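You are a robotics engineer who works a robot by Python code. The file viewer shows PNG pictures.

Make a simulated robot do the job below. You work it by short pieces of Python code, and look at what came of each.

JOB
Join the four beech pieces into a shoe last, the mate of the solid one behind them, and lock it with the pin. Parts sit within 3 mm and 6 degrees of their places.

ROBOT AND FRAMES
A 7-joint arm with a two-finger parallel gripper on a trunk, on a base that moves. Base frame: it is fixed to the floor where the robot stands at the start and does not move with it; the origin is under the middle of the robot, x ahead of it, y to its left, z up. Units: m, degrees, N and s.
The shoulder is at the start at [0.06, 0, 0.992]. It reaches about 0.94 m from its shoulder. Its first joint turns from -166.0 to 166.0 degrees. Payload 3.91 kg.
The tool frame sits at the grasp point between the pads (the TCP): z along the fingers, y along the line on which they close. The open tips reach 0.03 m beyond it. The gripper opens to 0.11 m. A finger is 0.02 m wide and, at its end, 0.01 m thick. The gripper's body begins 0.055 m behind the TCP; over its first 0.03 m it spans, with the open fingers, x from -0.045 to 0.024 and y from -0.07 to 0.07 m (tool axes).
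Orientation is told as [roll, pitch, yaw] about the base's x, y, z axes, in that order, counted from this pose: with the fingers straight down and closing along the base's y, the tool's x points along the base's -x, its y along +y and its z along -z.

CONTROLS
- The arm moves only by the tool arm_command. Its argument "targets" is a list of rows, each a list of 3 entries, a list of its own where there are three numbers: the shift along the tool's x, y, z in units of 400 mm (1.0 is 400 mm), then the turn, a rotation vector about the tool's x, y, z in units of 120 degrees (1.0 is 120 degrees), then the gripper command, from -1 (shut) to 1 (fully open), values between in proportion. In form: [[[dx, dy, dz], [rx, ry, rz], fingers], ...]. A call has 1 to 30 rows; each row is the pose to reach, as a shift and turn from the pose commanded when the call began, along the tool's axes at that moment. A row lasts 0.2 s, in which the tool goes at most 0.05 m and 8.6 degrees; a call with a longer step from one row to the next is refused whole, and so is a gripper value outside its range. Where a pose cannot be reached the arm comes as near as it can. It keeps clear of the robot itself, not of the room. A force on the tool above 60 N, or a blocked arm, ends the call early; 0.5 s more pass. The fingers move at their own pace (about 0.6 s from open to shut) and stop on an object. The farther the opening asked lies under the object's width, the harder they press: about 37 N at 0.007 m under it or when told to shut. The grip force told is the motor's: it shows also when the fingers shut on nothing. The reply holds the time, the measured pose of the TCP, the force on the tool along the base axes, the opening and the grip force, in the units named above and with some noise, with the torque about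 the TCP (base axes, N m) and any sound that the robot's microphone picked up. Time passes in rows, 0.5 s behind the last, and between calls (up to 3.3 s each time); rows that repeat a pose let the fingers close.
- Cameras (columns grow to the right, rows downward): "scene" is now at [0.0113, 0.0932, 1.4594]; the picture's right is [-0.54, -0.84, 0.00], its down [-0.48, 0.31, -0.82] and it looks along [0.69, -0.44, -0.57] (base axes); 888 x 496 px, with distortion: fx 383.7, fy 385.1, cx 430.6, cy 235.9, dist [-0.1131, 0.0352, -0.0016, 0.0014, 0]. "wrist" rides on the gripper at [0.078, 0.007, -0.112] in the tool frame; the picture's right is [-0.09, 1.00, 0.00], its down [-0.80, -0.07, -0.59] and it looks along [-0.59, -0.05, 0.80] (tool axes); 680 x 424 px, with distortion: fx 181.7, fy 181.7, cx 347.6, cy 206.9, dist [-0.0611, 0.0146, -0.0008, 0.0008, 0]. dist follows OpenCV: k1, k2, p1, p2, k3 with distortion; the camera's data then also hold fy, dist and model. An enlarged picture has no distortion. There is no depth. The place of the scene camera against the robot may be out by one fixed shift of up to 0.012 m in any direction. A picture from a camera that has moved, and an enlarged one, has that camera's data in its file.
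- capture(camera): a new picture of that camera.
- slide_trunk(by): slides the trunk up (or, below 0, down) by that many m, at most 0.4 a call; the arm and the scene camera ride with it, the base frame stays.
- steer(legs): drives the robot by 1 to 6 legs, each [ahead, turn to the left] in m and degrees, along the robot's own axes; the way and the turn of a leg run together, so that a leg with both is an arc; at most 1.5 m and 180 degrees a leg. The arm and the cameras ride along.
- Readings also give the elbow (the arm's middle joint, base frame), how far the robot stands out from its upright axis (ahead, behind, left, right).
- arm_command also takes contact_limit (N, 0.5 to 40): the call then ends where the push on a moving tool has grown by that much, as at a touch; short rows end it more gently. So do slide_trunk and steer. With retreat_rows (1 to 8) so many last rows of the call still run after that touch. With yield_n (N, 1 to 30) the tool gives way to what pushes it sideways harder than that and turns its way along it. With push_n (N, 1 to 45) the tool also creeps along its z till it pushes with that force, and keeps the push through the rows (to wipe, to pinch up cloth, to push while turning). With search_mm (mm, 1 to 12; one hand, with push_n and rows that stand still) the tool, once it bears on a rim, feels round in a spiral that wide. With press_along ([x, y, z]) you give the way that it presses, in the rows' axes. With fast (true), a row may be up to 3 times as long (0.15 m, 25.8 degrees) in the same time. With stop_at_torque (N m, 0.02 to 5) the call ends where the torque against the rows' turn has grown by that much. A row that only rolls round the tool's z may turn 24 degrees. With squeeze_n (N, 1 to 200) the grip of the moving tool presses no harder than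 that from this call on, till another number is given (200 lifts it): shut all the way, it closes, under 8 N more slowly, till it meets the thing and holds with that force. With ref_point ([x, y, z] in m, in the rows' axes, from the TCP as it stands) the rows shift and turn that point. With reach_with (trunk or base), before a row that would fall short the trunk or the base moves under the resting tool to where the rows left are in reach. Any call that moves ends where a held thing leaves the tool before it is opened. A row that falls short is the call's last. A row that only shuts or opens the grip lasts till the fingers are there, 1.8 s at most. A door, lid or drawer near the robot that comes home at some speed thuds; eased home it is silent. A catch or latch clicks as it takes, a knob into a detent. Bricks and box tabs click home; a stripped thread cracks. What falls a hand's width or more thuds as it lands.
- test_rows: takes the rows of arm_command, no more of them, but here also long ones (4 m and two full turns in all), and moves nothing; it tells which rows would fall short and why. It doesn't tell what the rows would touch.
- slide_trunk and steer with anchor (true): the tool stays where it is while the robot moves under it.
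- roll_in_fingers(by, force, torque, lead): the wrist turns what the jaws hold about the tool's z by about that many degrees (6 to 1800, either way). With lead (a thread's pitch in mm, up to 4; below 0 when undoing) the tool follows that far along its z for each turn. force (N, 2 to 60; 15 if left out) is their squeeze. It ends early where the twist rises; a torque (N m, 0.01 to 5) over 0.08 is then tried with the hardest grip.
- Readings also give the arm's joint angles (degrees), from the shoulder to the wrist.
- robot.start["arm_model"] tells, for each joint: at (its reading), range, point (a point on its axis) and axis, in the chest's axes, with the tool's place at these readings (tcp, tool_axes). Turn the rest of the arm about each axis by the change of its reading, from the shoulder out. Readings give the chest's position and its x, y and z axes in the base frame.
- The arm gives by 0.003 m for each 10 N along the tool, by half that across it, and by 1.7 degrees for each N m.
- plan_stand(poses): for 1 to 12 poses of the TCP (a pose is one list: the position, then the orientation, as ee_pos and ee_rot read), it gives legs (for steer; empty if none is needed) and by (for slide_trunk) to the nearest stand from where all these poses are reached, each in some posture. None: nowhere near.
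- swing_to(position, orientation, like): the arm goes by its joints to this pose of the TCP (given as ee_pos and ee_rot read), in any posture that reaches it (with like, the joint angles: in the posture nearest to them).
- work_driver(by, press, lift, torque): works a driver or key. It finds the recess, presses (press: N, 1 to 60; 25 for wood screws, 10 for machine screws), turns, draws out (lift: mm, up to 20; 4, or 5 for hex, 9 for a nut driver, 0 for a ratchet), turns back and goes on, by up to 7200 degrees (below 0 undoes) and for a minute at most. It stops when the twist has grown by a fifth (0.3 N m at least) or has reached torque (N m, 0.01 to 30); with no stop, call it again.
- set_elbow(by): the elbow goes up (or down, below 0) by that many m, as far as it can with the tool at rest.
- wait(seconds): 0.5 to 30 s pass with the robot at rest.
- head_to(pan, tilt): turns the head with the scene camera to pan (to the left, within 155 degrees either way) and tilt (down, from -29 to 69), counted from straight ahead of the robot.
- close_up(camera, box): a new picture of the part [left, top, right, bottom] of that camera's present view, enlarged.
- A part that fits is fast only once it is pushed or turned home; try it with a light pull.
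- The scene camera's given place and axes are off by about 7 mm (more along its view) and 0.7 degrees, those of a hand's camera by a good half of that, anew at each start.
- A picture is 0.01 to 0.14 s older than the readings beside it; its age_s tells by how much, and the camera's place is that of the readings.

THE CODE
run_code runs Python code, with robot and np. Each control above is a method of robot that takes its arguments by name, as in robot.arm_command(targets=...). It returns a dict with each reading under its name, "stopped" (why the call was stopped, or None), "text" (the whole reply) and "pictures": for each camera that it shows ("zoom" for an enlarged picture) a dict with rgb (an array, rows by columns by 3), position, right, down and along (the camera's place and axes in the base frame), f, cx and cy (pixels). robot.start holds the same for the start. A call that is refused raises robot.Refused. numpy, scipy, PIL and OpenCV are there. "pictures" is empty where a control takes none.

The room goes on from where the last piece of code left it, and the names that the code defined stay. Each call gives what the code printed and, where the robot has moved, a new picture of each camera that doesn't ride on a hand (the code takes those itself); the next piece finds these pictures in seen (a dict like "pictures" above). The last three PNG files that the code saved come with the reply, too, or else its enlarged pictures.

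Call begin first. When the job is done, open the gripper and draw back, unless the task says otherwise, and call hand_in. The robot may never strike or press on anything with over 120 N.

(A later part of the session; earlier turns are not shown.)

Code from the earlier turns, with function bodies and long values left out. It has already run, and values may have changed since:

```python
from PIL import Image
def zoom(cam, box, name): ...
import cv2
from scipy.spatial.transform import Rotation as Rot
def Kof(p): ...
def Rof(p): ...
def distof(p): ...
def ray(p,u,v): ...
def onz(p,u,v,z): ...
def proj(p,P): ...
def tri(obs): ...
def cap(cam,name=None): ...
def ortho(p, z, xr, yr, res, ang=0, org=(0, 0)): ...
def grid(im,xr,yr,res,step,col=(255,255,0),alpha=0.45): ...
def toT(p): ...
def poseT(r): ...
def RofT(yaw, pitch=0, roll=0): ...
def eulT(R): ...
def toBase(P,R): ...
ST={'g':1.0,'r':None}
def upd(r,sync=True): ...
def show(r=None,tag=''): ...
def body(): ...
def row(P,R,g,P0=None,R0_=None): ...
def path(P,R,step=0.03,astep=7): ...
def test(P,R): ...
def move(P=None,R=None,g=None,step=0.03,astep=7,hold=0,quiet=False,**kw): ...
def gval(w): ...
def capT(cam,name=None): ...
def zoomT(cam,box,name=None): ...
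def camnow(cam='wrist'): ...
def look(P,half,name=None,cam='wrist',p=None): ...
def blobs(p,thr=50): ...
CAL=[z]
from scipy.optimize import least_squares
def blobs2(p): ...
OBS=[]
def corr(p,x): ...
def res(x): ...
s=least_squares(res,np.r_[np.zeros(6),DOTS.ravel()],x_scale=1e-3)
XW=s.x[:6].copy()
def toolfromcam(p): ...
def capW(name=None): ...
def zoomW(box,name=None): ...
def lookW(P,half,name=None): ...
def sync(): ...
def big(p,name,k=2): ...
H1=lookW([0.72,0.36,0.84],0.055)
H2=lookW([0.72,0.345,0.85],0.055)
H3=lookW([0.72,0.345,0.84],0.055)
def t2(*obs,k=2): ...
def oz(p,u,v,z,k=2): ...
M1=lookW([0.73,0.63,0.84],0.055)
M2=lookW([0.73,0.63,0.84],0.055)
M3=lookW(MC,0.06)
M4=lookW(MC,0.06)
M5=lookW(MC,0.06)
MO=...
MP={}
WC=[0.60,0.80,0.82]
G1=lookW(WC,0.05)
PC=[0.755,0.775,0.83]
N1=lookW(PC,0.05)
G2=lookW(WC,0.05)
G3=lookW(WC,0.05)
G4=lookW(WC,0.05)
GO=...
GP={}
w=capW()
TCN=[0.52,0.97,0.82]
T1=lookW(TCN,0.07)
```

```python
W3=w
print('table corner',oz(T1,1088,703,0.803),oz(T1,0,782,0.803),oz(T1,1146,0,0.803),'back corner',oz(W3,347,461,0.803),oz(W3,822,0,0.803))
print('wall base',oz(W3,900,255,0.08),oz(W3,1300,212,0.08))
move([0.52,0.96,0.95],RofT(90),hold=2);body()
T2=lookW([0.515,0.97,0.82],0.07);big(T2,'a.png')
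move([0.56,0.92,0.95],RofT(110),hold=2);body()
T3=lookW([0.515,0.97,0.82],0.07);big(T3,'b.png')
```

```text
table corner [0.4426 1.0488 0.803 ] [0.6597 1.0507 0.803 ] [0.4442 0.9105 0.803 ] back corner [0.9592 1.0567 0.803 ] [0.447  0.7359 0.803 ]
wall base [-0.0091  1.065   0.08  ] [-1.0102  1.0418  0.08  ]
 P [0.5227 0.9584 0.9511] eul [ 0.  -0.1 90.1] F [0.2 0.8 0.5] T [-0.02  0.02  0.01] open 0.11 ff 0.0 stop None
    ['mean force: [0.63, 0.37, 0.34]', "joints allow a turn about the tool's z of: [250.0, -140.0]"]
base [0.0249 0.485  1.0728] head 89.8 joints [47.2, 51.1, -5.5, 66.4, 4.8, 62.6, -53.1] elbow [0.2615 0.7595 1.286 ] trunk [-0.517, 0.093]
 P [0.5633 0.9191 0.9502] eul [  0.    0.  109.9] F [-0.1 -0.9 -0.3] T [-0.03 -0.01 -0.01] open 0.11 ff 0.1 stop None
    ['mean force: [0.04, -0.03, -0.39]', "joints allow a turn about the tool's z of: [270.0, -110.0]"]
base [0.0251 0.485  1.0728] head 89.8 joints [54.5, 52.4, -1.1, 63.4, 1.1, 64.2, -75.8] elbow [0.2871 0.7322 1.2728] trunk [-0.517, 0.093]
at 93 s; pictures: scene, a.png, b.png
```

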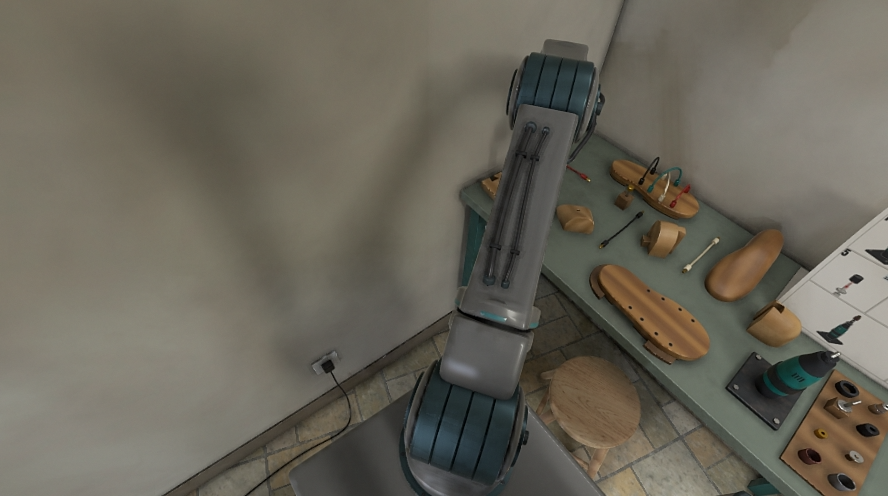

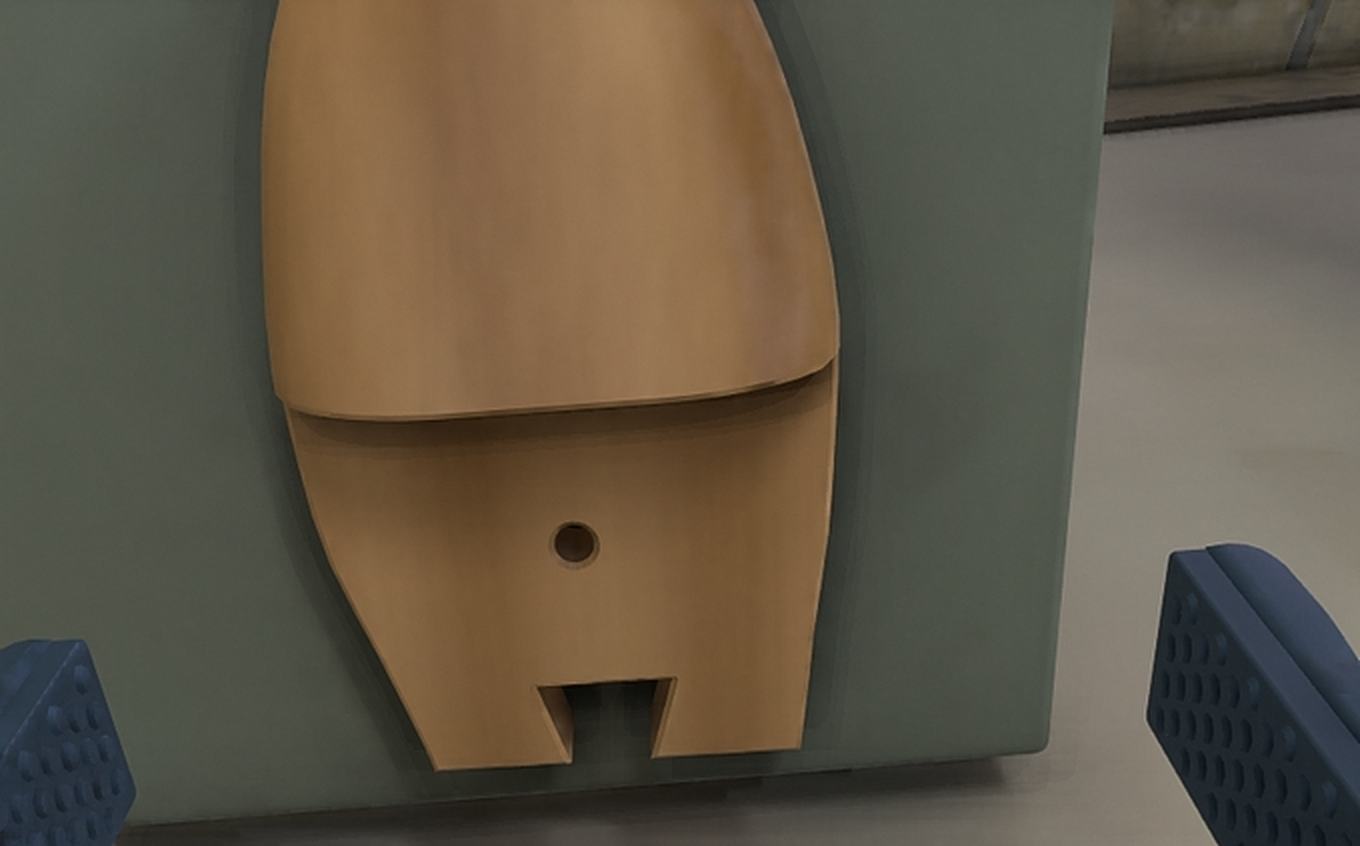

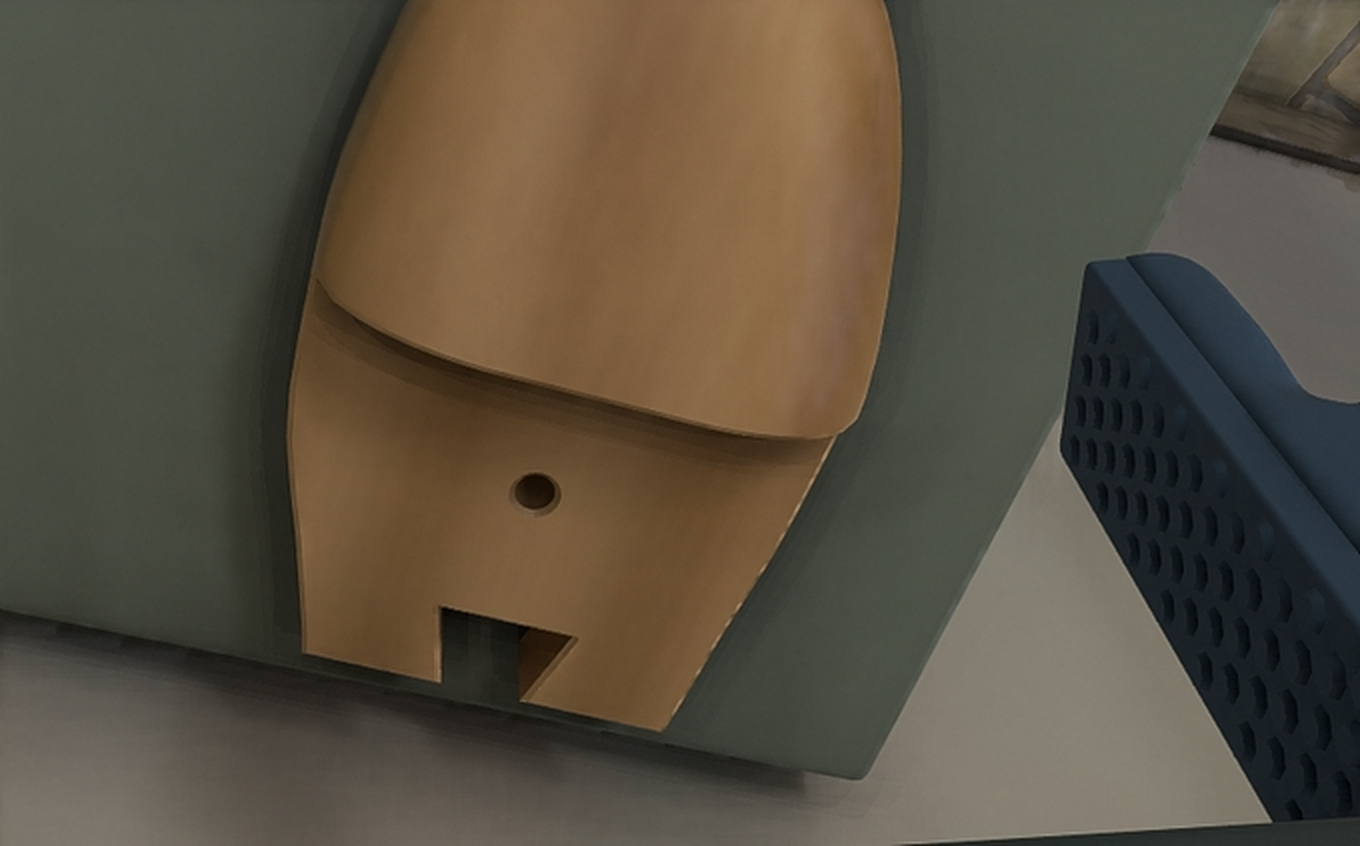

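```python
TO=dict(bTL=[(T1,451,738),(T2,435,770),(T3,303,654)],bTR=[(T1,832,717),(T2,802,748),(T3,665,731)],nL=[(T1,593,731),(T2,571,763),(T3,441,683)],nR=[(T1,677,726),(T2,651,758),(T3,520,701)],
iL=[(T1,561,659),(T2,538,687),(T3,441,607)],iR=[(T1,705,652),(T2,676,678),(T3,576,638)],hole=[(T1,604,527),(T2,574,543),(T3,535,492)],tc=[(T1,1088,703),(T2,1045,750),(T3,861,778)])
TP={}
for n,o in TO.items():
    TP[n]=t2(*o)[0];print(n,t2(*o))
move([0.60,0.80,1.08],RofT(90),hold=2);body()
W4=capW()
xr=(0.42,0.98);yr=(0.5,1.08)
a=ortho(W4,0.803,xr,yr,0.0006)
Image.fromarray(grid(a,xr,yr,0.0006,0.05)).save('a.png')
a=ortho(W3,0.81,(0.42,0.7),(0.8,1.08),0.0003)
Image.fromarray(grid(a,(0.42,0.7),(0.8,1.08),0.0003,0.02)).save('b.png')
```

```text
bTL (array([0.5653, 1.0299, 0.8237]), [0.0005, 0.0003, 0.0003])
bTR (array([0.4952, 1.0315, 0.8225]), [0.0007, 0.0002, 0.0005])
nL (array([0.5392, 1.0309, 0.8229]), [0.0006, 0.0003, 0.0004])
nR (array([0.5238, 1.0313, 0.8226]), [0.0007, 0.0003, 0.0003])
iL (array([0.5436, 1.014 , 0.8229]), [0.0005, 0.0002, 0.0003])
iR (array([0.518 , 1.0146, 0.8227]), [0.0008, 0.0004, 0.0004])
hole (array([0.5341, 0.9868, 0.8226]), [0.0006, 0.0003, 0.0003])
tc (array([0.4426, 1.0497, 0.8009]), [0.0009, 0.0004, 0.0005])
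 P [0.5988 0.7982 1.0816] eul [-0.1 -0.2 90.1] F [-0.6  0.5 -0.4] T [-0.02  0.02  0.02] open 0.11 ff 0.1 stop None
    ['mean force: [-0.26, -0.08, -0.14]', "joints allow a turn about the tool's z of: [260.0, -120.0]"]
base [0.025  0.4853 1.0728] head 89.8 joints [63.0, 41.3, -5.9, 62.7, 4.2, 76.1, -68.8] elbow [0.2725 0.6674 1.3328] trunk [-0.517, 0.093]
at 95 s; pictures: scene, a.png, b.png
```

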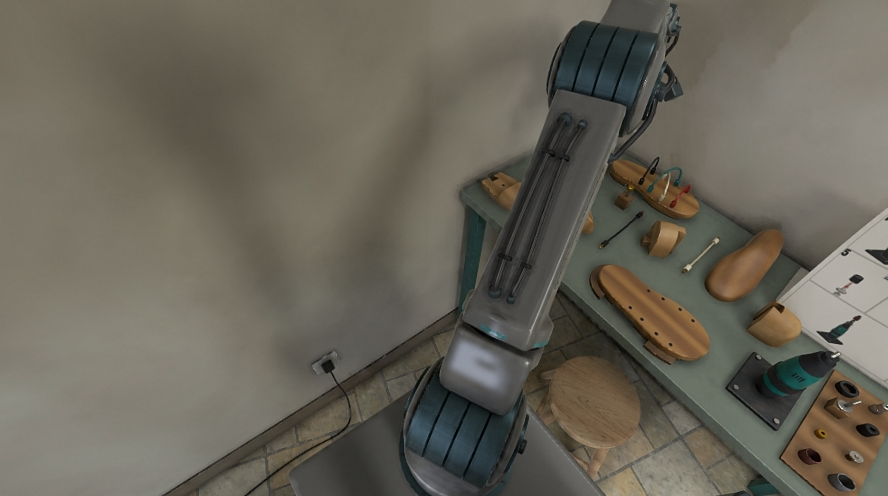

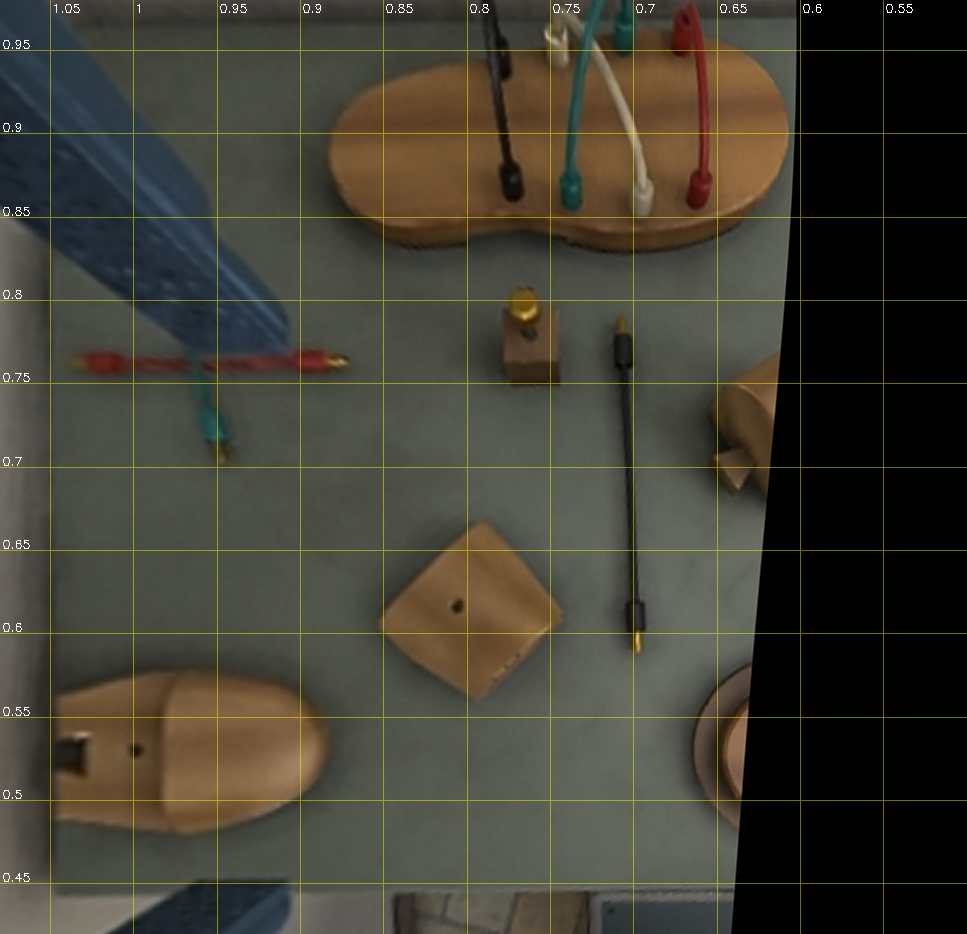

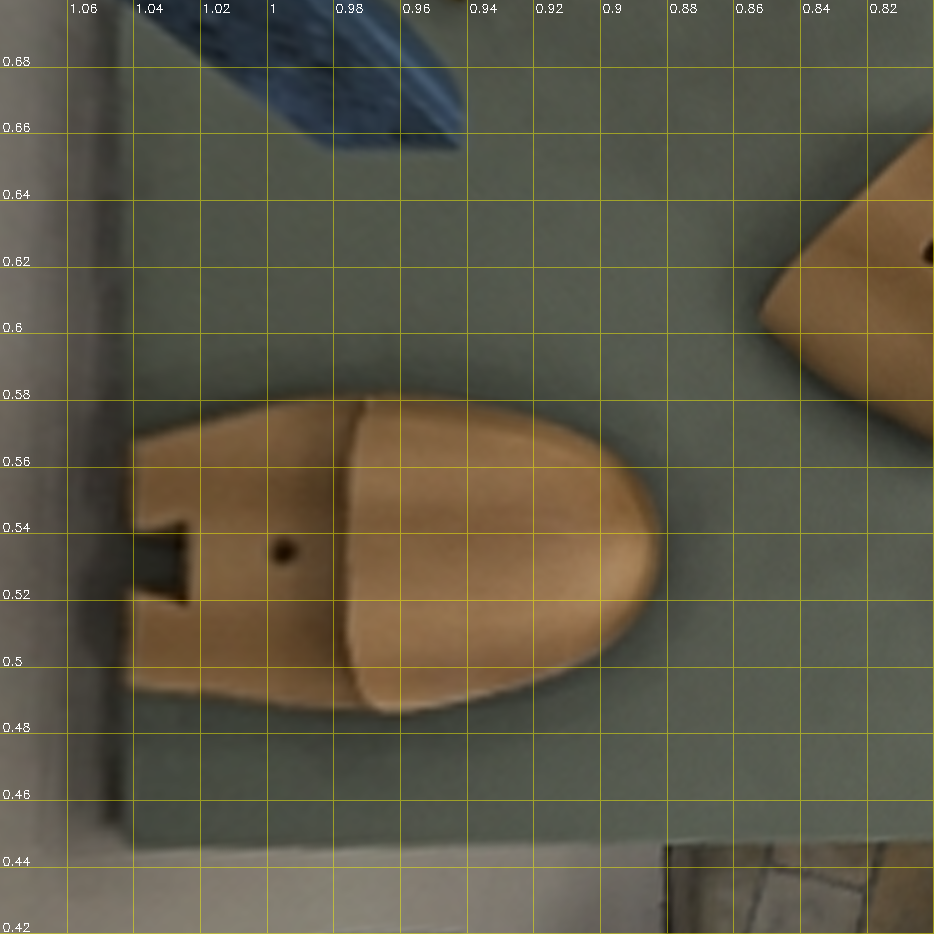

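```python
def draw(p,pts,name,k=2,col=(0,255,0),lines=(),r=3,img=None):
    im=cv2.resize(p['rgb'],None,fx=k,fy=k,interpolation=cv2.INTER_CUBIC) if img is None else img
    f=lambda P:(proj(p,P)+0.5)*k-0.5
    if len(pts):
        for u,v in f(np.array(pts)): cv2.circle(im,(int(round(u*16)),int(round(v*16))),r*16,col,1,cv2.LINE_AA,4)
    for L in lines:
        uv=f(np.array(L))
        for a,b in zip(uv[:-1],uv[1:]): cv2.line(im,tuple(np.round(a*16).astype(int)),tuple(np.round(b*16).astype(int)),col,1,cv2.LINE_AA,4)
    if name: Image.fromarray(im).save(name)
    return im
move([0.50,0.78,0.90],RofT(90),hold=2)
p=capW()
z=zoomW([230,110,470,260])
pts=[z['tP']+z['tR']@np.array([x,y,zz]) for x in (-0.01,0.01) for y in (-0.055,0.055) for zz in (0.03,0)]
draw(z,pts,'a.png')
move([0.50,0.78,0.86],g=gval(0.03),hold=3)
r=move([0.50,0.78,0.826],step=0.003,contact_limit=2.5)
p=capW();print('tool',p['tP'],eulT(p['tR']))
upd(robot.wait(seconds=0.5),sync=False);show();p=capW();print('tool',p['tP'])
sync();move([0.50,0.78,0.90],g=gval(0.0),hold=3)
z=zoomW([280,120,420,210])
pts=[z['tP']+z['tR']@np.array([x,0,zz]) for x in (-0.01,0.01) for zz in (0.03,0)]
draw(z,pts,'b.png');
```

```text
P [0.4984 0.7805 0.9001] eul [-0.2 -0.2 90.2] F [-0.6  0.6 -0.1] T [-0.02 -0.02  0.01] open 0.11 ff 0.1 stop None
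    ['mean force: [0.16, 0.28, -0.57]', "joints allow a turn about the tool's z of: [280.0, -150.0]"]
 P [0.5003 0.7794 0.8591] eul [ 0.1 -0.1 90.1] F [-0.4  0.6 -0.4] T [ 0.   -0.02  0.01] open 0.0302 ff 0.1 stop None
    ['mean force: [0.01, 0.23, -0.1]', "joints allow a turn about the tool's z of: [280.0, -150.0]"]
!! err 0.0038 P [0.5016 0.7792 0.8294] eul [ 0.1 -0.1 90.1] F [ 0.  -0.5  0.7] T [-0.01 -0.03  0.01] open 0.0302 ff 0.1 stop stopped in row 12: the force on the tool changed by as much as was asked; the commanded pose now lies on the row's line, as far along as the tool got
    ["joints allow a turn about the tool's z of: [280.0, -150.0]", "stopped in row 12: the force on the tool changed by as much as was asked; the commanded pose now lies on the row's line, as far along as the tool got"]
tool [0.5008 0.7804 0.8297] [ 0.1251 -0.0617 90.1482]
 P [0.5016 0.7792 0.8294] eul [ 0.1 -0.1 90.1] F [-0.8  0.3  0.2] T [0.02 0.   0.  ] open 0.0302 ff 0.0 stop None
    ['mean force: [-0.25, 0.15, 0.67]']
tool [0.5008 0.7804 0.8297]
 P [0.4992 0.7779 0.9007] eul [ 0.1 -0.1 90.1] F [-0.2 -0.7 -0.5] T [-0.01  0.03  0.02] open 0.0 ff 29.0 stop None
    ['mean force: [-0.36, 0.36, 0.44]', "joints allow a turn about the tool's z of: [280.0, -150.0]"]
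at 102 s; pictures: scene, a.png, b.png
```

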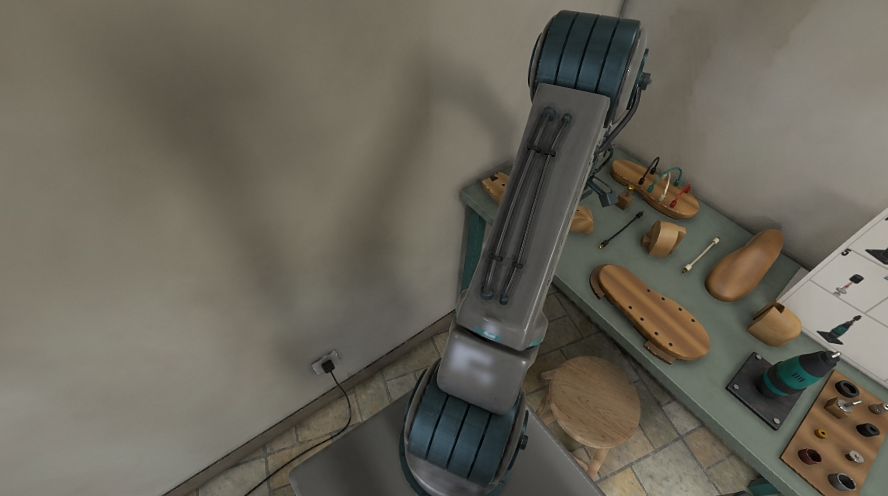

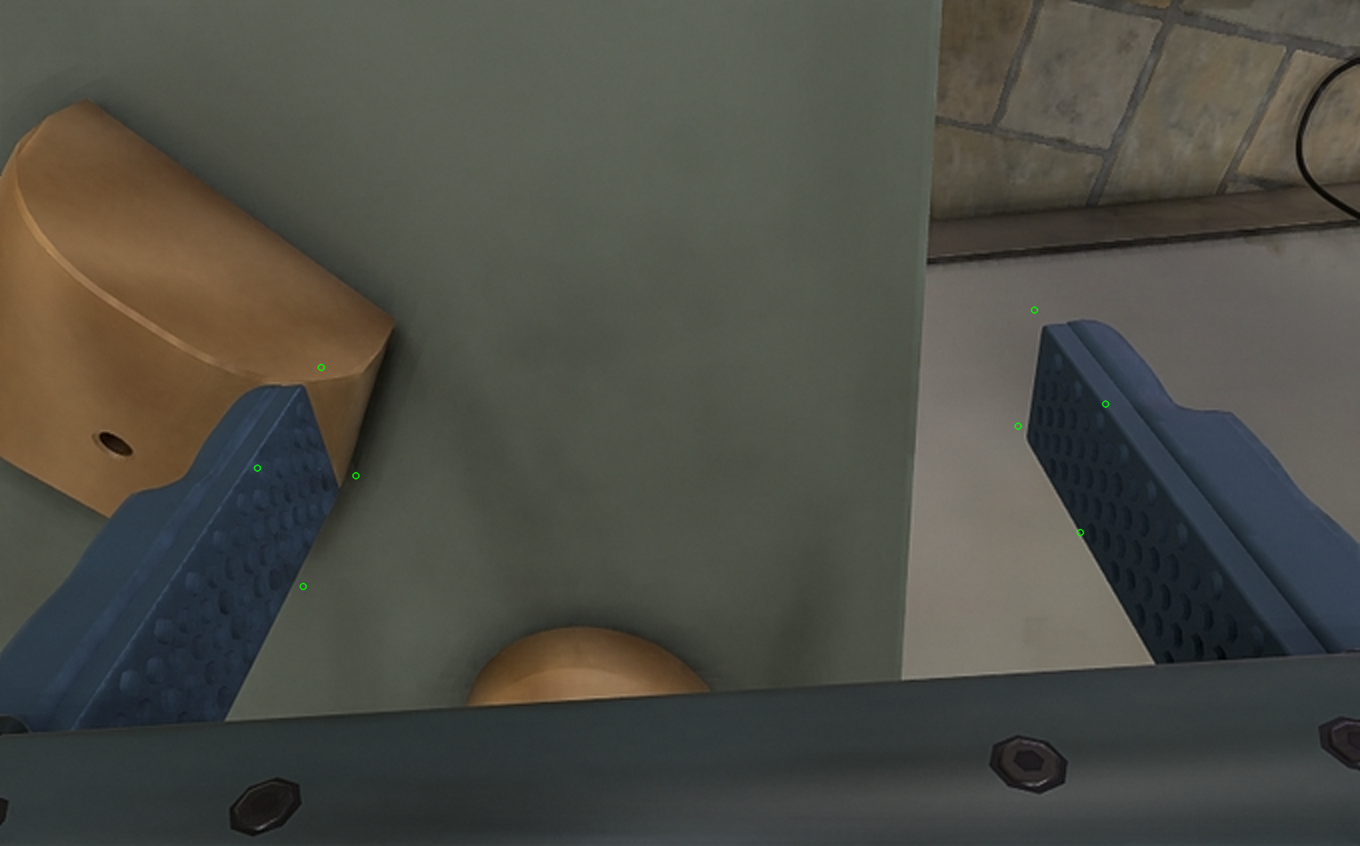

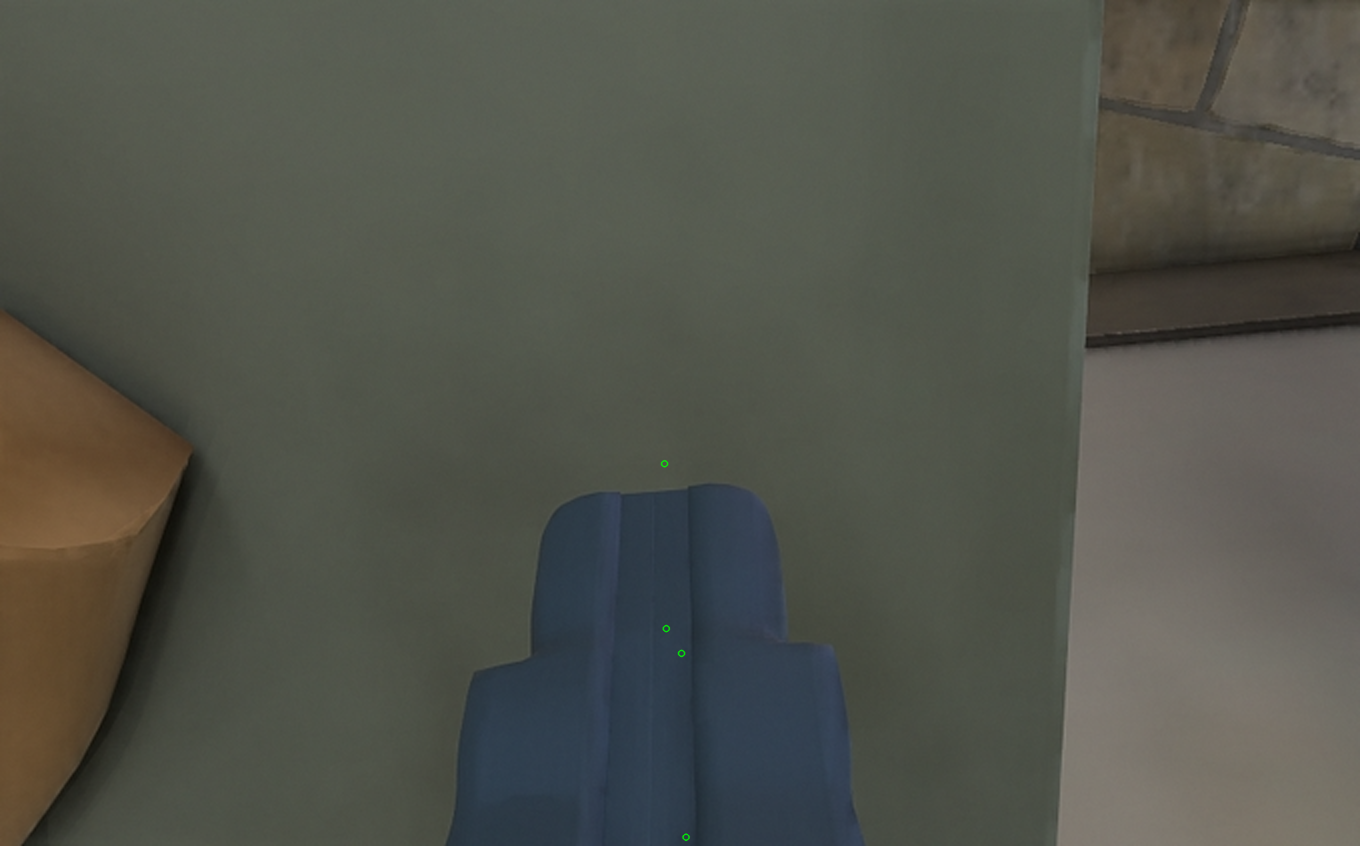

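```python
def uncorr(q,x):
    p=dict(q);R2=Rof(q);R=Rot.from_rotvec(x[:3]).as_matrix().T@R2
    p['position']=np.array(q['position'])-R.T@x[3:6];p['right'],p['down'],p['along']=R;return p
HO=dict(botL=[(H1,406,386),(H2,362,322),(H3,531,107)],neckL=[(H1,557,361),(H2,529,288),(H3,652,181)],neckR=[(H1,655,343),(H2,637,263),(H3,727,228)],botR=[(H1,812,313),(H2,810,224),(H3,843,297)],
  tneckL=[(H1,575,545),(H2,541,311),(H3,666,463)],tneckR=[(H1,694,526),(H2,677,283),(H3,754,515)],tbackL=[(H1,559,662),(H2,523,485),(H3,570,517)],tbackR=[(H1,741,628),(H2,731,440),(H3,708,587)])
MO['tBR']=[(M5,657,156)];MO['bBR']=[(M5,527,275)];GO['bBR']=[(G1,316,37)]
views=[];vid={}
def V(q,raw=False):
    if id(q) not in vid: vid[id(q)]=len(views);views.append(q if raw else uncorr(q,XW))
    return vid[id(q)]
names=[];X0=[];ob=[];onT=[]
for j in range(8): names.append('dot%d'%j);X0.append(s.x[6+3*j:9+3*j])
for ci,j,uv in OBS: ob.append((V(CAL[ci],True),j,uv,0.3))
for pre,D in (('H',HO),('M',MO),('G',GO),('T',TO)):
    for n,o in D.items():
        j=len(names);names.append(pre+n)
        bot=(pre=='H' and n[0]!='t') or (pre in 'MG' and len(n)==3 and n[1]=='B')
        X0.append(t2(*o)[0] if len(o)>1 else oz(*o[0],0.803))
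        if bot: onT.append(j)
        for q,u,v in o: ob.append((V(q),j,np.array([(u+.5)/2-.5,(v+.5)/2-.5]),0.8))
X0=np.array(X0);nv=len(views);npnt=len(X0)
move(g=1.0,hold=5,quiet=True)
zf=zoomT('wrist',[230,110,470,260]);Pf,Rf=toolfromcam(zf)
FO=[((0.01,-0.055,0.03),(303,386)),((-0.01,-0.055,0.03),(339,487)),((0.01,0.055,0.03),(1044,326)),((-0.01,0.055,0.03),(1028,438))]
def pj(p,R,o,P):
    Q=R@(P-o);return np.array([p['f']*Q[0]/Q[2]+p['cx'],p['f']*Q[1]/Q[2]+p['cy']])
VR=[Rof(v) for v in views]
def res2(x,sp=0.0004,sr=0.0012,fw=3.0):
    d=x[6:6+6*nv].reshape(nv,6);X=x[6+6*nv:].reshape(-1,3)
    dR=Rot.from_rotvec(x[:3]+d[:,:3]).as_matrix()
    Rs=[dR[i]@VR[i] for i in range(nv)];os_=[views[i]['position']+VR[i].T@(x[3:6]+d[i,3:]) for i in range(nv)]
    r=[(pj(views[i],Rs[i],os_[i],X[j])-uv)/sg for i,j,uv,sg in ob]
    c=corr(zf,x);Rc=Rof(c)
    r+=[(pj(c,Rc,c['position'],Pf+Rf@np.array(a))-((np.array(b)+.5)/2-.5))/fw for a,b in FO]
    r+=[(d[:,:3]/sr).ravel(),(d[:,3:]/sp).ravel(),(X[onT,2]-0.8003)/0.0004]
    return np.concatenate(r)
s2=least_squares(res2,np.r_[XW,np.zeros(6*nv),X0.ravel()],x_scale=1e-3,max_nfev=15)
print(np.degrees(s2.x[:3]),s2.x[3:6]*1000,'cost',2*s2.cost,len(s2.fun)-len(s2.x))
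d=s2.x[6:6+6*nv].reshape(nv,6);print(np.degrees(d[:,:3]).std(0),d[:,3:].std(0)*1000)
print('finger res',s2.fun[2*len(ob):2*len(ob)+8]*3)
PT=dict(zip(names,s2.x[6+6*nv:].reshape(-1,3)))
for n in names: print(n,PT[n])
```

```text
[-0.2353  0.0988  0.34  ] [-0.0794  0.7206  6.4655] cost 113.41483595669214 233
[0.0503 0.0382 0.0218] [0.2845 0.3456 0.194 ]
finger res [ 2.4035 -1.8405  2.504   2.4396 -2.473   0.4402 -3.077   3.3594]
dot0 [0.4909 0.4467 0.8281]
dot1 [0.5773 0.4478 0.8279]
dot2 [0.4874 0.4785 0.8281]
dot3 [0.5785 0.4798 0.8278]
dot4 [0.4905 0.5164 0.828 ]
dot5 [0.5703 0.5175 0.8278]
dot6 [0.4934 0.5483 0.828 ]
dot7 [0.5617 0.5493 0.8278]
HbotL [0.6781 0.3591 0.8004]
HneckL [0.7026 0.3611 0.8002]
HneckR [0.7183 0.3626 0.8003]
HbotR [0.7431 0.3652 0.8002]
HtneckL [0.7025 0.3615 0.8747]
HtneckR [0.7181 0.3628 0.875 ]
HtbackL [0.6994 0.3442 0.8732]
HtbackR [0.7244 0.3465 0.8719]
MsTL [0.6825 0.6399 0.8174]
MsTR [0.7017 0.6538 0.8178]
MsBL [0.6827 0.6399 0.8004]
MsBR [0.7017 0.6538 0.8004]
MfBL [0.6749 0.6134 0.8004]
MfBR [0.7316 0.654  0.8001]
MtTL [0.7261 0.5803 0.8734]
MtTR [0.7452 0.5943 0.8721]
MtBL [0.7261 0.5802 0.8003]
MnTL [0.7201 0.597  0.8745]
MnTR [0.7314 0.6051 0.8748]
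MbBL [0.6995 0.5818 0.8003]
MtBR [0.7453 0.5944 0.8003]
MbBR [0.7523 0.6206 0.8003]
GfBL [0.6047 0.8524 0.8003]
GfBR [0.6685 0.7876 0.8003]
GbBL [0.5615 0.79   0.8004]
Ghole [0.6153 0.7989 0.8306]
GbBR [0.6111 0.7401 0.8003]
TbTL [0.5653 1.0301 0.8181]
TbTR [0.495  1.0314 0.8168]
TnL [0.5391 1.031  0.8172]
TnR [0.5237 1.0313 0.817 ]
TiL [0.5436 1.0141 0.8173]
TiR [0.5179 1.0146 0.8169]
Thole [0.534  0.9867 0.8168]
Ttc [0.4426 1.0493 0.7951]
at 104 s; pictures: scene, 183_zoom.png
```

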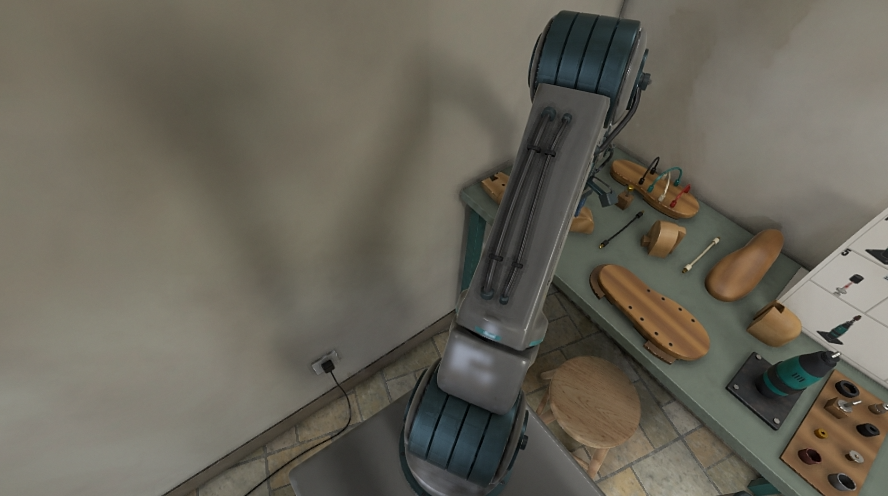

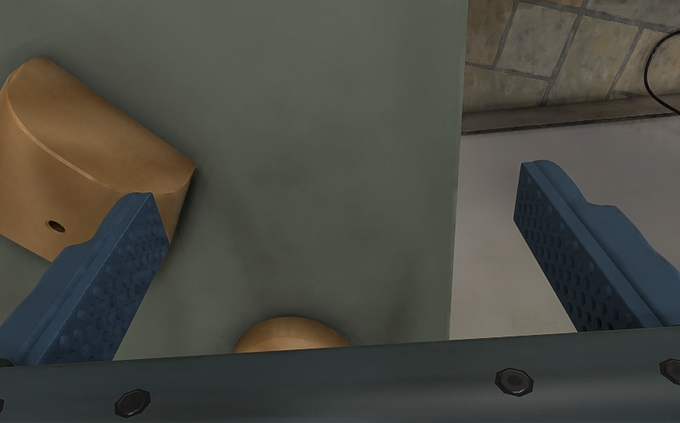

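```python
XWold=XW.copy();XW=s2.x[:6].copy();ZT=0.8
def refit(q):
    i=vid[id(q)];x=s2.x[:6]+s2.x[6+6*i:12+6*i];return corr(views[i],x)
def frame(o,yaw): return (np.array([o[0],o[1],ZT if len(o)<3 else o[2]]),Rot.from_euler('z',yaw,degrees=True).as_matrix())
def toW(F,p): return F[0]+np.array(p)@F[1].T
def toL(F,p): return (np.array(p)-F[0])@F[1]
def yawLR(L,R): d=L-R;return np.degrees(np.arctan2(d[1],d[0]))-90
FT=frame((PT['TnL']+PT['TnR'])[:2]/2,yawLR(PT['TbTL'],PT['TbTR']))
ym=(yawLR(PT['MfBL'],PT['MfBR'])%360+yawLR(PT['MbBL'],PT['MbBR'])%360)/2
FM=frame((PT['MsTL']+PT['MsTR'])[:2]/2,ym);o=toL(FM,(PT['MfBL']+PT['MfBR'])/2);FM=frame(toW(FM,[o[0],0,0])[:2],ym)
FH=frame((PT['HneckL']+PT['HneckR']+PT['HtneckL']+PT['HtneckR'])[:2]/4,yawLR(PT['HbotL'],PT['HbotR']))
yg=(yawLR(PT['GfBL'],PT['GfBR'])+yawLR(PT['GbBL'],PT['GbBR']))/2
FG=frame(PT['Ghole'][:2],yg)
LOC={}
for pre,F in (('T',FT),('M',FM),('H',FH),('G',FG)):
    print(pre,F[0],np.degrees(np.arctan2(F[1][1,0],F[1][0,0])))
    for n in names:
        if n[0]==pre: LOC[n]=toL(F,PT[n]);print('  ',n,(LOC[n]*1000).round(1))
def onplane(p,u,v,o,n,k=2):
    a,d=ray(p,(u+.5)/k-.5,(v+.5)/k-.5);return a+d*((o-a)@n)/(d@n)
def faceview(p,F,x,yr,zr,res,name):
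    ys=np.arange(yr[0],yr[1],res);zs=np.arange(zr[1],zr[0],-res);Y,Z=np.meshgrid(ys,zs)
    P=toW(F,np.stack([np.full_like(Y,x),Y,Z],-1).reshape(-1,3));uv=proj(p,P).astype('f4')
    im=cv2.remap(p['rgb'],uv[:,0].reshape(Y.shape),uv[:,1].reshape(Y.shape),cv2.INTER_CUBIC);o=im.copy()
    for y in np.arange(np.ceil(yr[0]*100),yr[1]*100)/100: c=int((y-yr[0])/res);cv2.line(o,(c,0),(c,9999),(255,255,0),1)
    for z in np.arange(np.ceil(zr[0]*100),zr[1]*100)/100: c=int((zr[1]-z)/res);cv2.line(o,(0,c),(9999,c),(255,255,0),1)
    im=cv2.addWeighted(o,.25,im,.75,0)
    if name: Image.fromarray(im).save(name)
    return im
zb=corr(zf,XW)
a=faceview(zb,FG,LOC['GbBL'][0],(-0.06,0.06),(-0.005,0.055),0.00012,None)
move([0.52,0.78,0.97],quiet=True)
move([0.60,0.82,0.97],RofT(-30),quiet=True)
move([0.66,0.845,0.92],RofT(-135.5),hold=2);body()
G5=lookW(toW(FG,[0,0,0.015]),0.045);big(G5,'b.png')
b=faceview(G5,FG,LOC['GfBL'][0],(-0.06,0.06),(-0.005,0.035),0.00012,None)
Image.fromarray(np.vstack([a,b])).save('a.png')
```

```text
T [0.5314 1.0312 0.8   ] -91.06062339505404
   TbTL [ 0.4 33.9 18.1]
   TbTR [  0.4 -36.4  16.8]
   TnL [ 0.   7.7 17.2]
   TnR [-0.  -7.7 17. ]
   TiL [16.9 12.5 17.3]
   TiR [ 16.8 -13.2  16.9]
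   Thole [44.4  3.4 16.8]
   Ttc [-16.5 -89.1  -4.9]
M [0.7022 0.6329 0.8   ] 125.97639738484364
   MsTL [17.1 11.8 17.4]
   MsTR [ 17.1 -11.8  17.8]
   MsBL [17.  11.7  0.4]
   MsBR [ 17.2 -11.8   0.4]
   MfBL [ 0.2 33.5  0.4]
   MfBR [ -0.2 -36.2   0.1]
   MtTL [-56.7  11.6  73.4]
   MtTR [-56.6 -12.1  72.1]
   MtBL [-56.7  11.7   0.3]
   MnTL [-39.6   6.6  74.5]
   MnTR [-39.7  -7.3  74.8]
   MbBL [-39.9  32.2   0.3]
   MtBR [-56.5 -12.3   0.3]
   MbBR [-39.4 -33.3   0.3]
H [0.7104 0.362  0.8   ] 95.3262856257967
   HbotL [ 0.1 32.4  0.4]
   HneckL [-0.2  7.8  0.2]
   HneckR [-0.1 -7.9  0.3]
   HbotR [  0.1 -32.9   0.2]
   HtneckL [ 0.2  7.8 74.7]
   HtneckR [ 0.1 -7.7 75. ]
   HtbackL [-16.7  12.5  73.2]
   HtbackR [-16.7 -12.5  71.9]
G [0.6153 0.7989 0.8   ] 44.66721802127151
   GfBL [30.1 45.5  0.3]
   GfBR [ 29.9 -45.4   0.3]
   GbBL [-44.5  31.4   0.4]
   Ghole [ 0.   0.  30.6]
   GbBR [-44.3 -38.9   0.3]
 P [0.6608 0.8441 0.9199] eul [  -0.1   -0.1 -135.5] F [-0.3  0.9 -0.5] T [0.04 0.02 0.  ] open 0.1101 ff 0.2 stop None
    ['mean force: [0.14, -0.42, -0.06]', "joints allow a turn about the tool's z of: [30.0, -340.0]"]
base [0.025  0.4851 1.0724] head 89.8 joints [49.5, 70.8, -46.8, 44.0, 44.9, 77.9, 144.7] elbow [0.3224 0.7636 1.1746] trunk [-0.517, 0.093]
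at 113 s; pictures: scene, b.png, a.png
```

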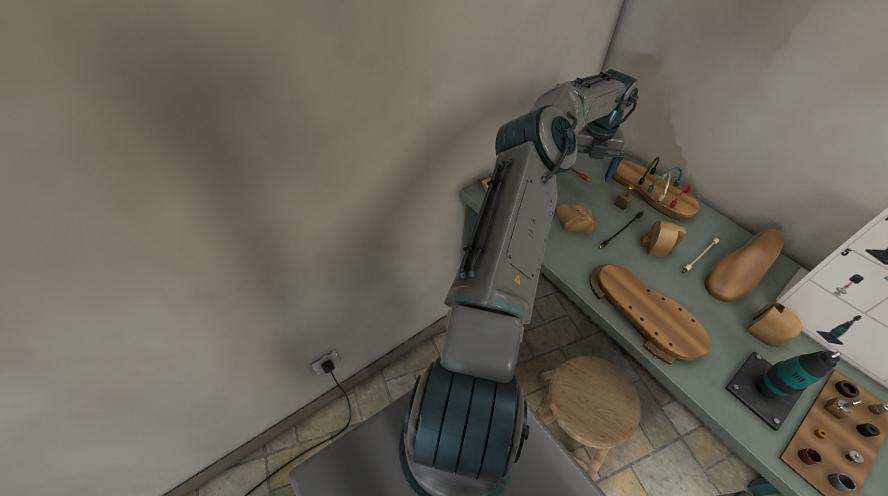

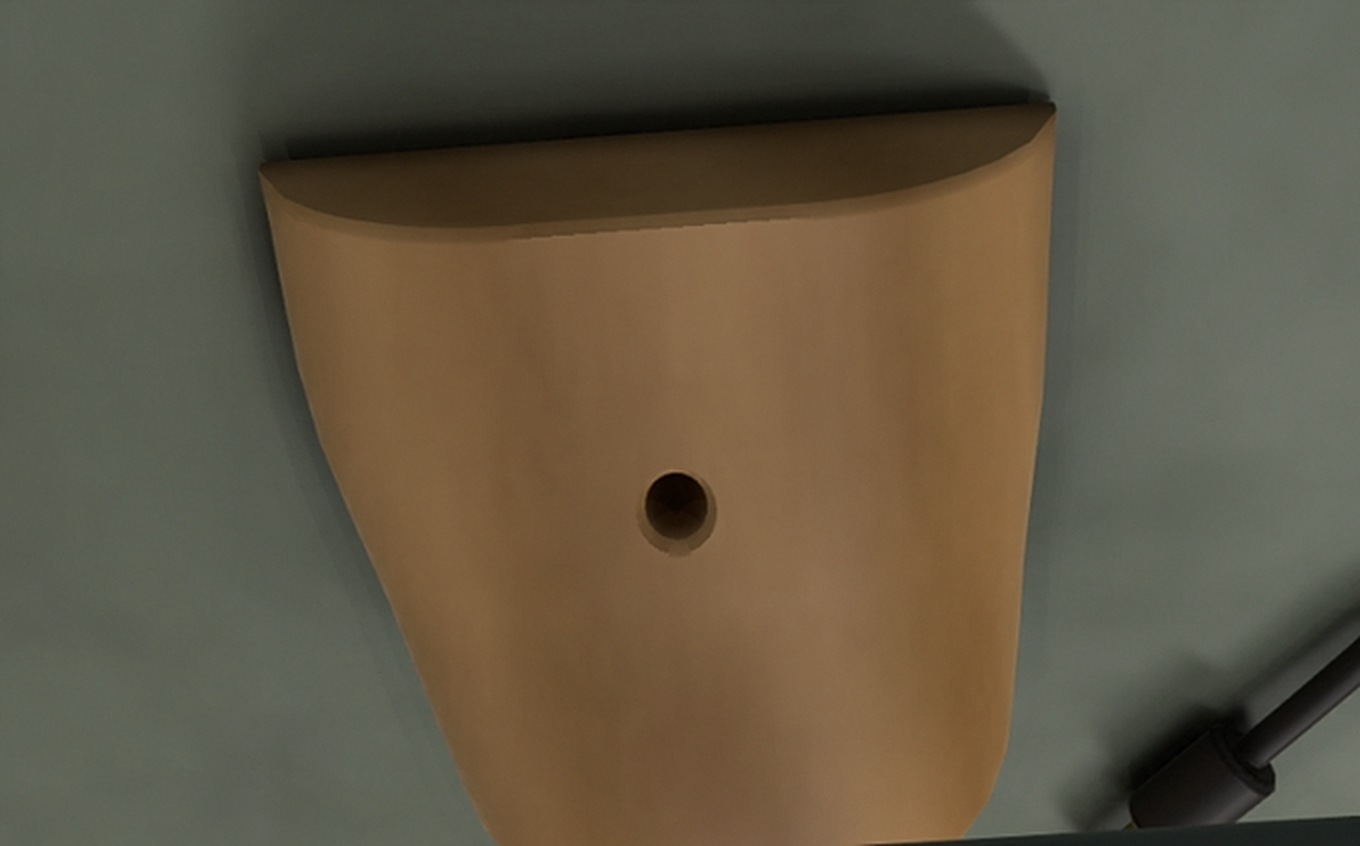

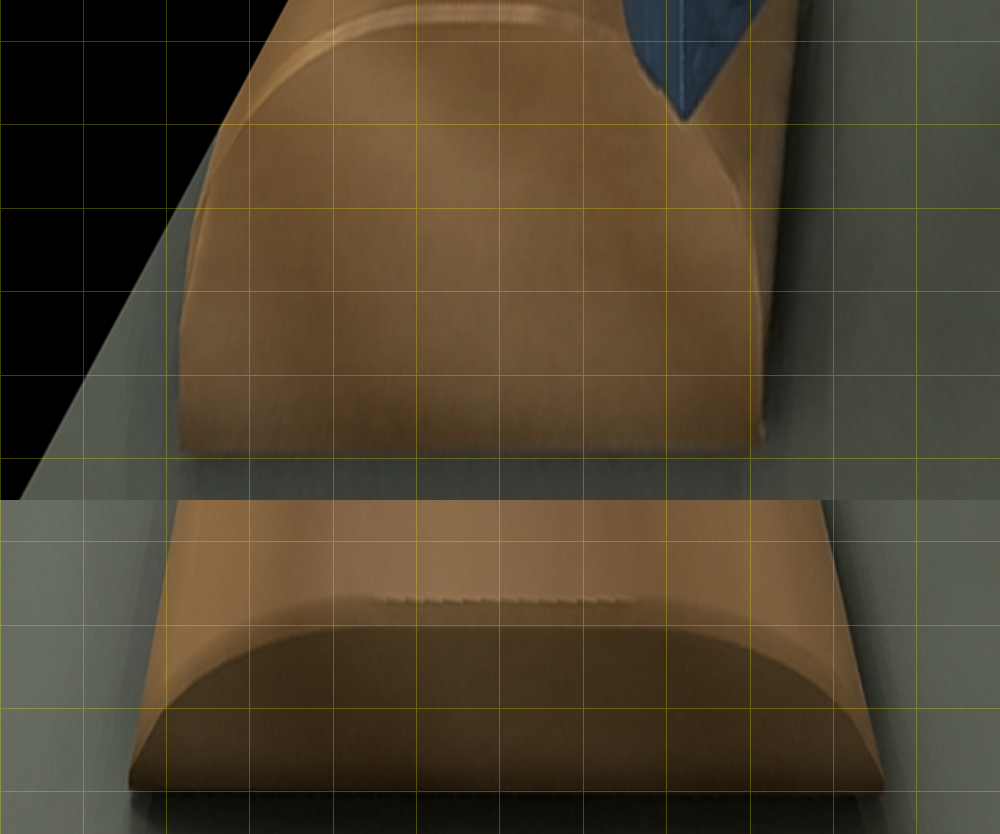

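```python
def fine(P,R,n=2,tol=0.0004,**kw):
    P=np.array(P,float)
    for i in range(n):
        p=sync();e=P-p['tP'];a=np.degrees(Rot.from_matrix(R@p['tR'].T).magnitude())
        if np.linalg.norm(e)<tol and a<0.2: break
        r=move(P,R,quiet=True,hold=1,**kw)
        if r['stopped']: break
    p=capW();print('fine',((p['tP']-P)*1000).round(2),Rot.from_matrix(p['tR']@R.T).as_rotvec(degrees=True).round(2));return p
def fyaw(F): return np.degrees(np.arctan2(F[1][1,0],F[1][0,0]))
Pg=toW(FG,[-0.020,-0.0019,0.0315]);Rg=RofT(fyaw(FG)-180+4)
move(Pg+[0,0,0.06],Rg,g=1.0,hold=1)
fine(Pg+[0,0,0.06],Rg)
r=move(Pg+[0,0,0.003],Rg,step=0.005,contact_limit=4)
fine(Pg,Rg,n=1,contact_limit=4)
z=lookW(toW(FG,[-0.01,0,0.015]),0.05);big(z,'a.png')
```

```text
P [0.6012 0.7816 0.8911] eul [   0.     0.  -131.4] F [-0.1 -0.1  0.1] T [ 0.02 -0.03  0.  ] open 0.1101 ff 0.0 stop None
    ["joints allow a turn about the tool's z of: [50.0, -360.0]"]
fine [ 0.08  0.32 -0.47] [-0.06 -0.03  0.03]
 P [0.6022 0.7846 0.8358] eul [   0.     0.  -131.4] F [-0.6  0.2  0.4] T [-0.   -0.01 -0.01] open 0.1101 ff 0.1 stop None
    ["joints allow a turn about the tool's z of: [50.0, -360.0]"]
fine [-0.25 -0.17 -1.11] [-0.03 -0.04 -0.41]
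at 119 s; pictures: scene, a.png
```

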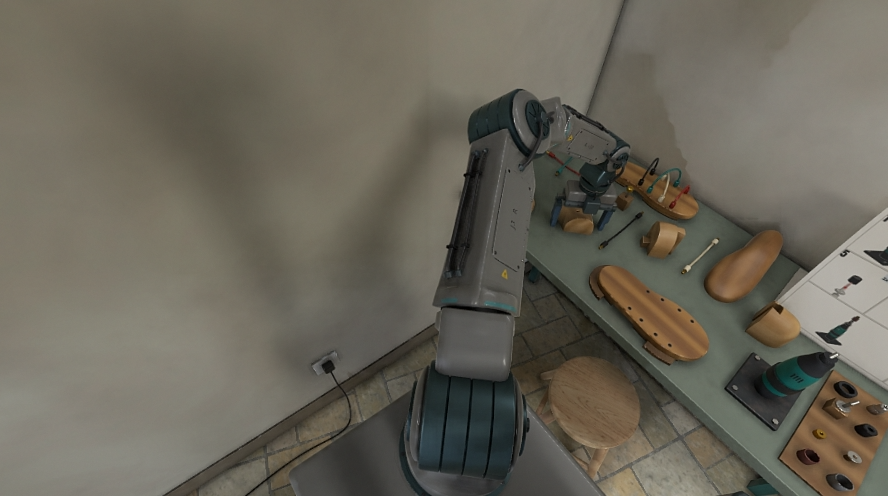

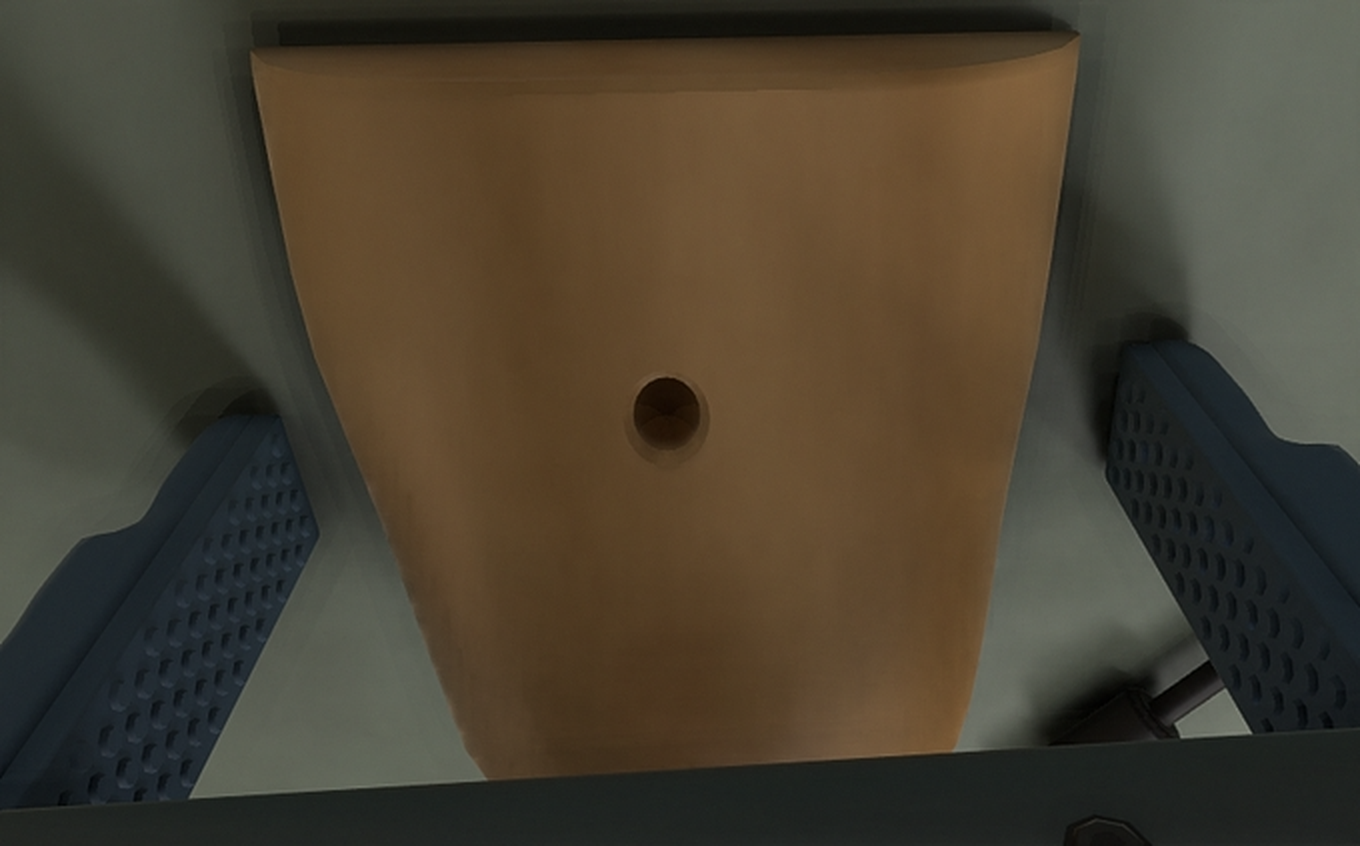

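```python
def grip(w0,w1,squeeze,n=6):
    ws=list(np.linspace(w0,w1,n))+[w1]*3
    r=robot.arm_command(targets=[[[0,0,0],[0,0,0],gval(w)] for w in ws],squeeze_n=squeeze)
    ST['g']=gval(w1);upd(r,sync=False);show(r);return r
BOXG=[245,85,425,200]
move(ST['P']+[0,0,0.0006],quiet=True)
za=zoomW(BOXG)
grip(0.10,0.070,20)
zb=zoomW(BOXG)
move(ST['P']+[0,0,0.02],step=0.005,hold=3)
zc=zoomW(BOXG)
big(np.vstack([np.hstack([za['rgb'],zb['rgb']]),np.hstack([zc['rgb'],cv2.absdiff(zb['rgb'],zc['rgb'])*3])]),'a.png',1)
```

```text
P [0.6027 0.7817 0.8325] eul [   0.     0.1 -131.8] F [0.  0.1 1.9] T [0.03 0.05 0.  ] open 0.0825 ff 17.7 stop None
    ['mean force: [-0.04, 0.02, 0.18]', "joints allow a turn about the tool's z of: [50.0, -360.0]"]
 P [0.602  0.7821 0.851 ] eul [   0.     0.  -131.8] F [ 0.1 -0.3 -0.7] T [-0.03 -0.01  0.  ] open 0.0825 ff 17.2 stop None
    ['mean force: [-0.12, -0.01, -1.4]', "joints allow a turn about the tool's z of: [50.0, -360.0]"]
at 124 s; pictures: scene, a.png
```

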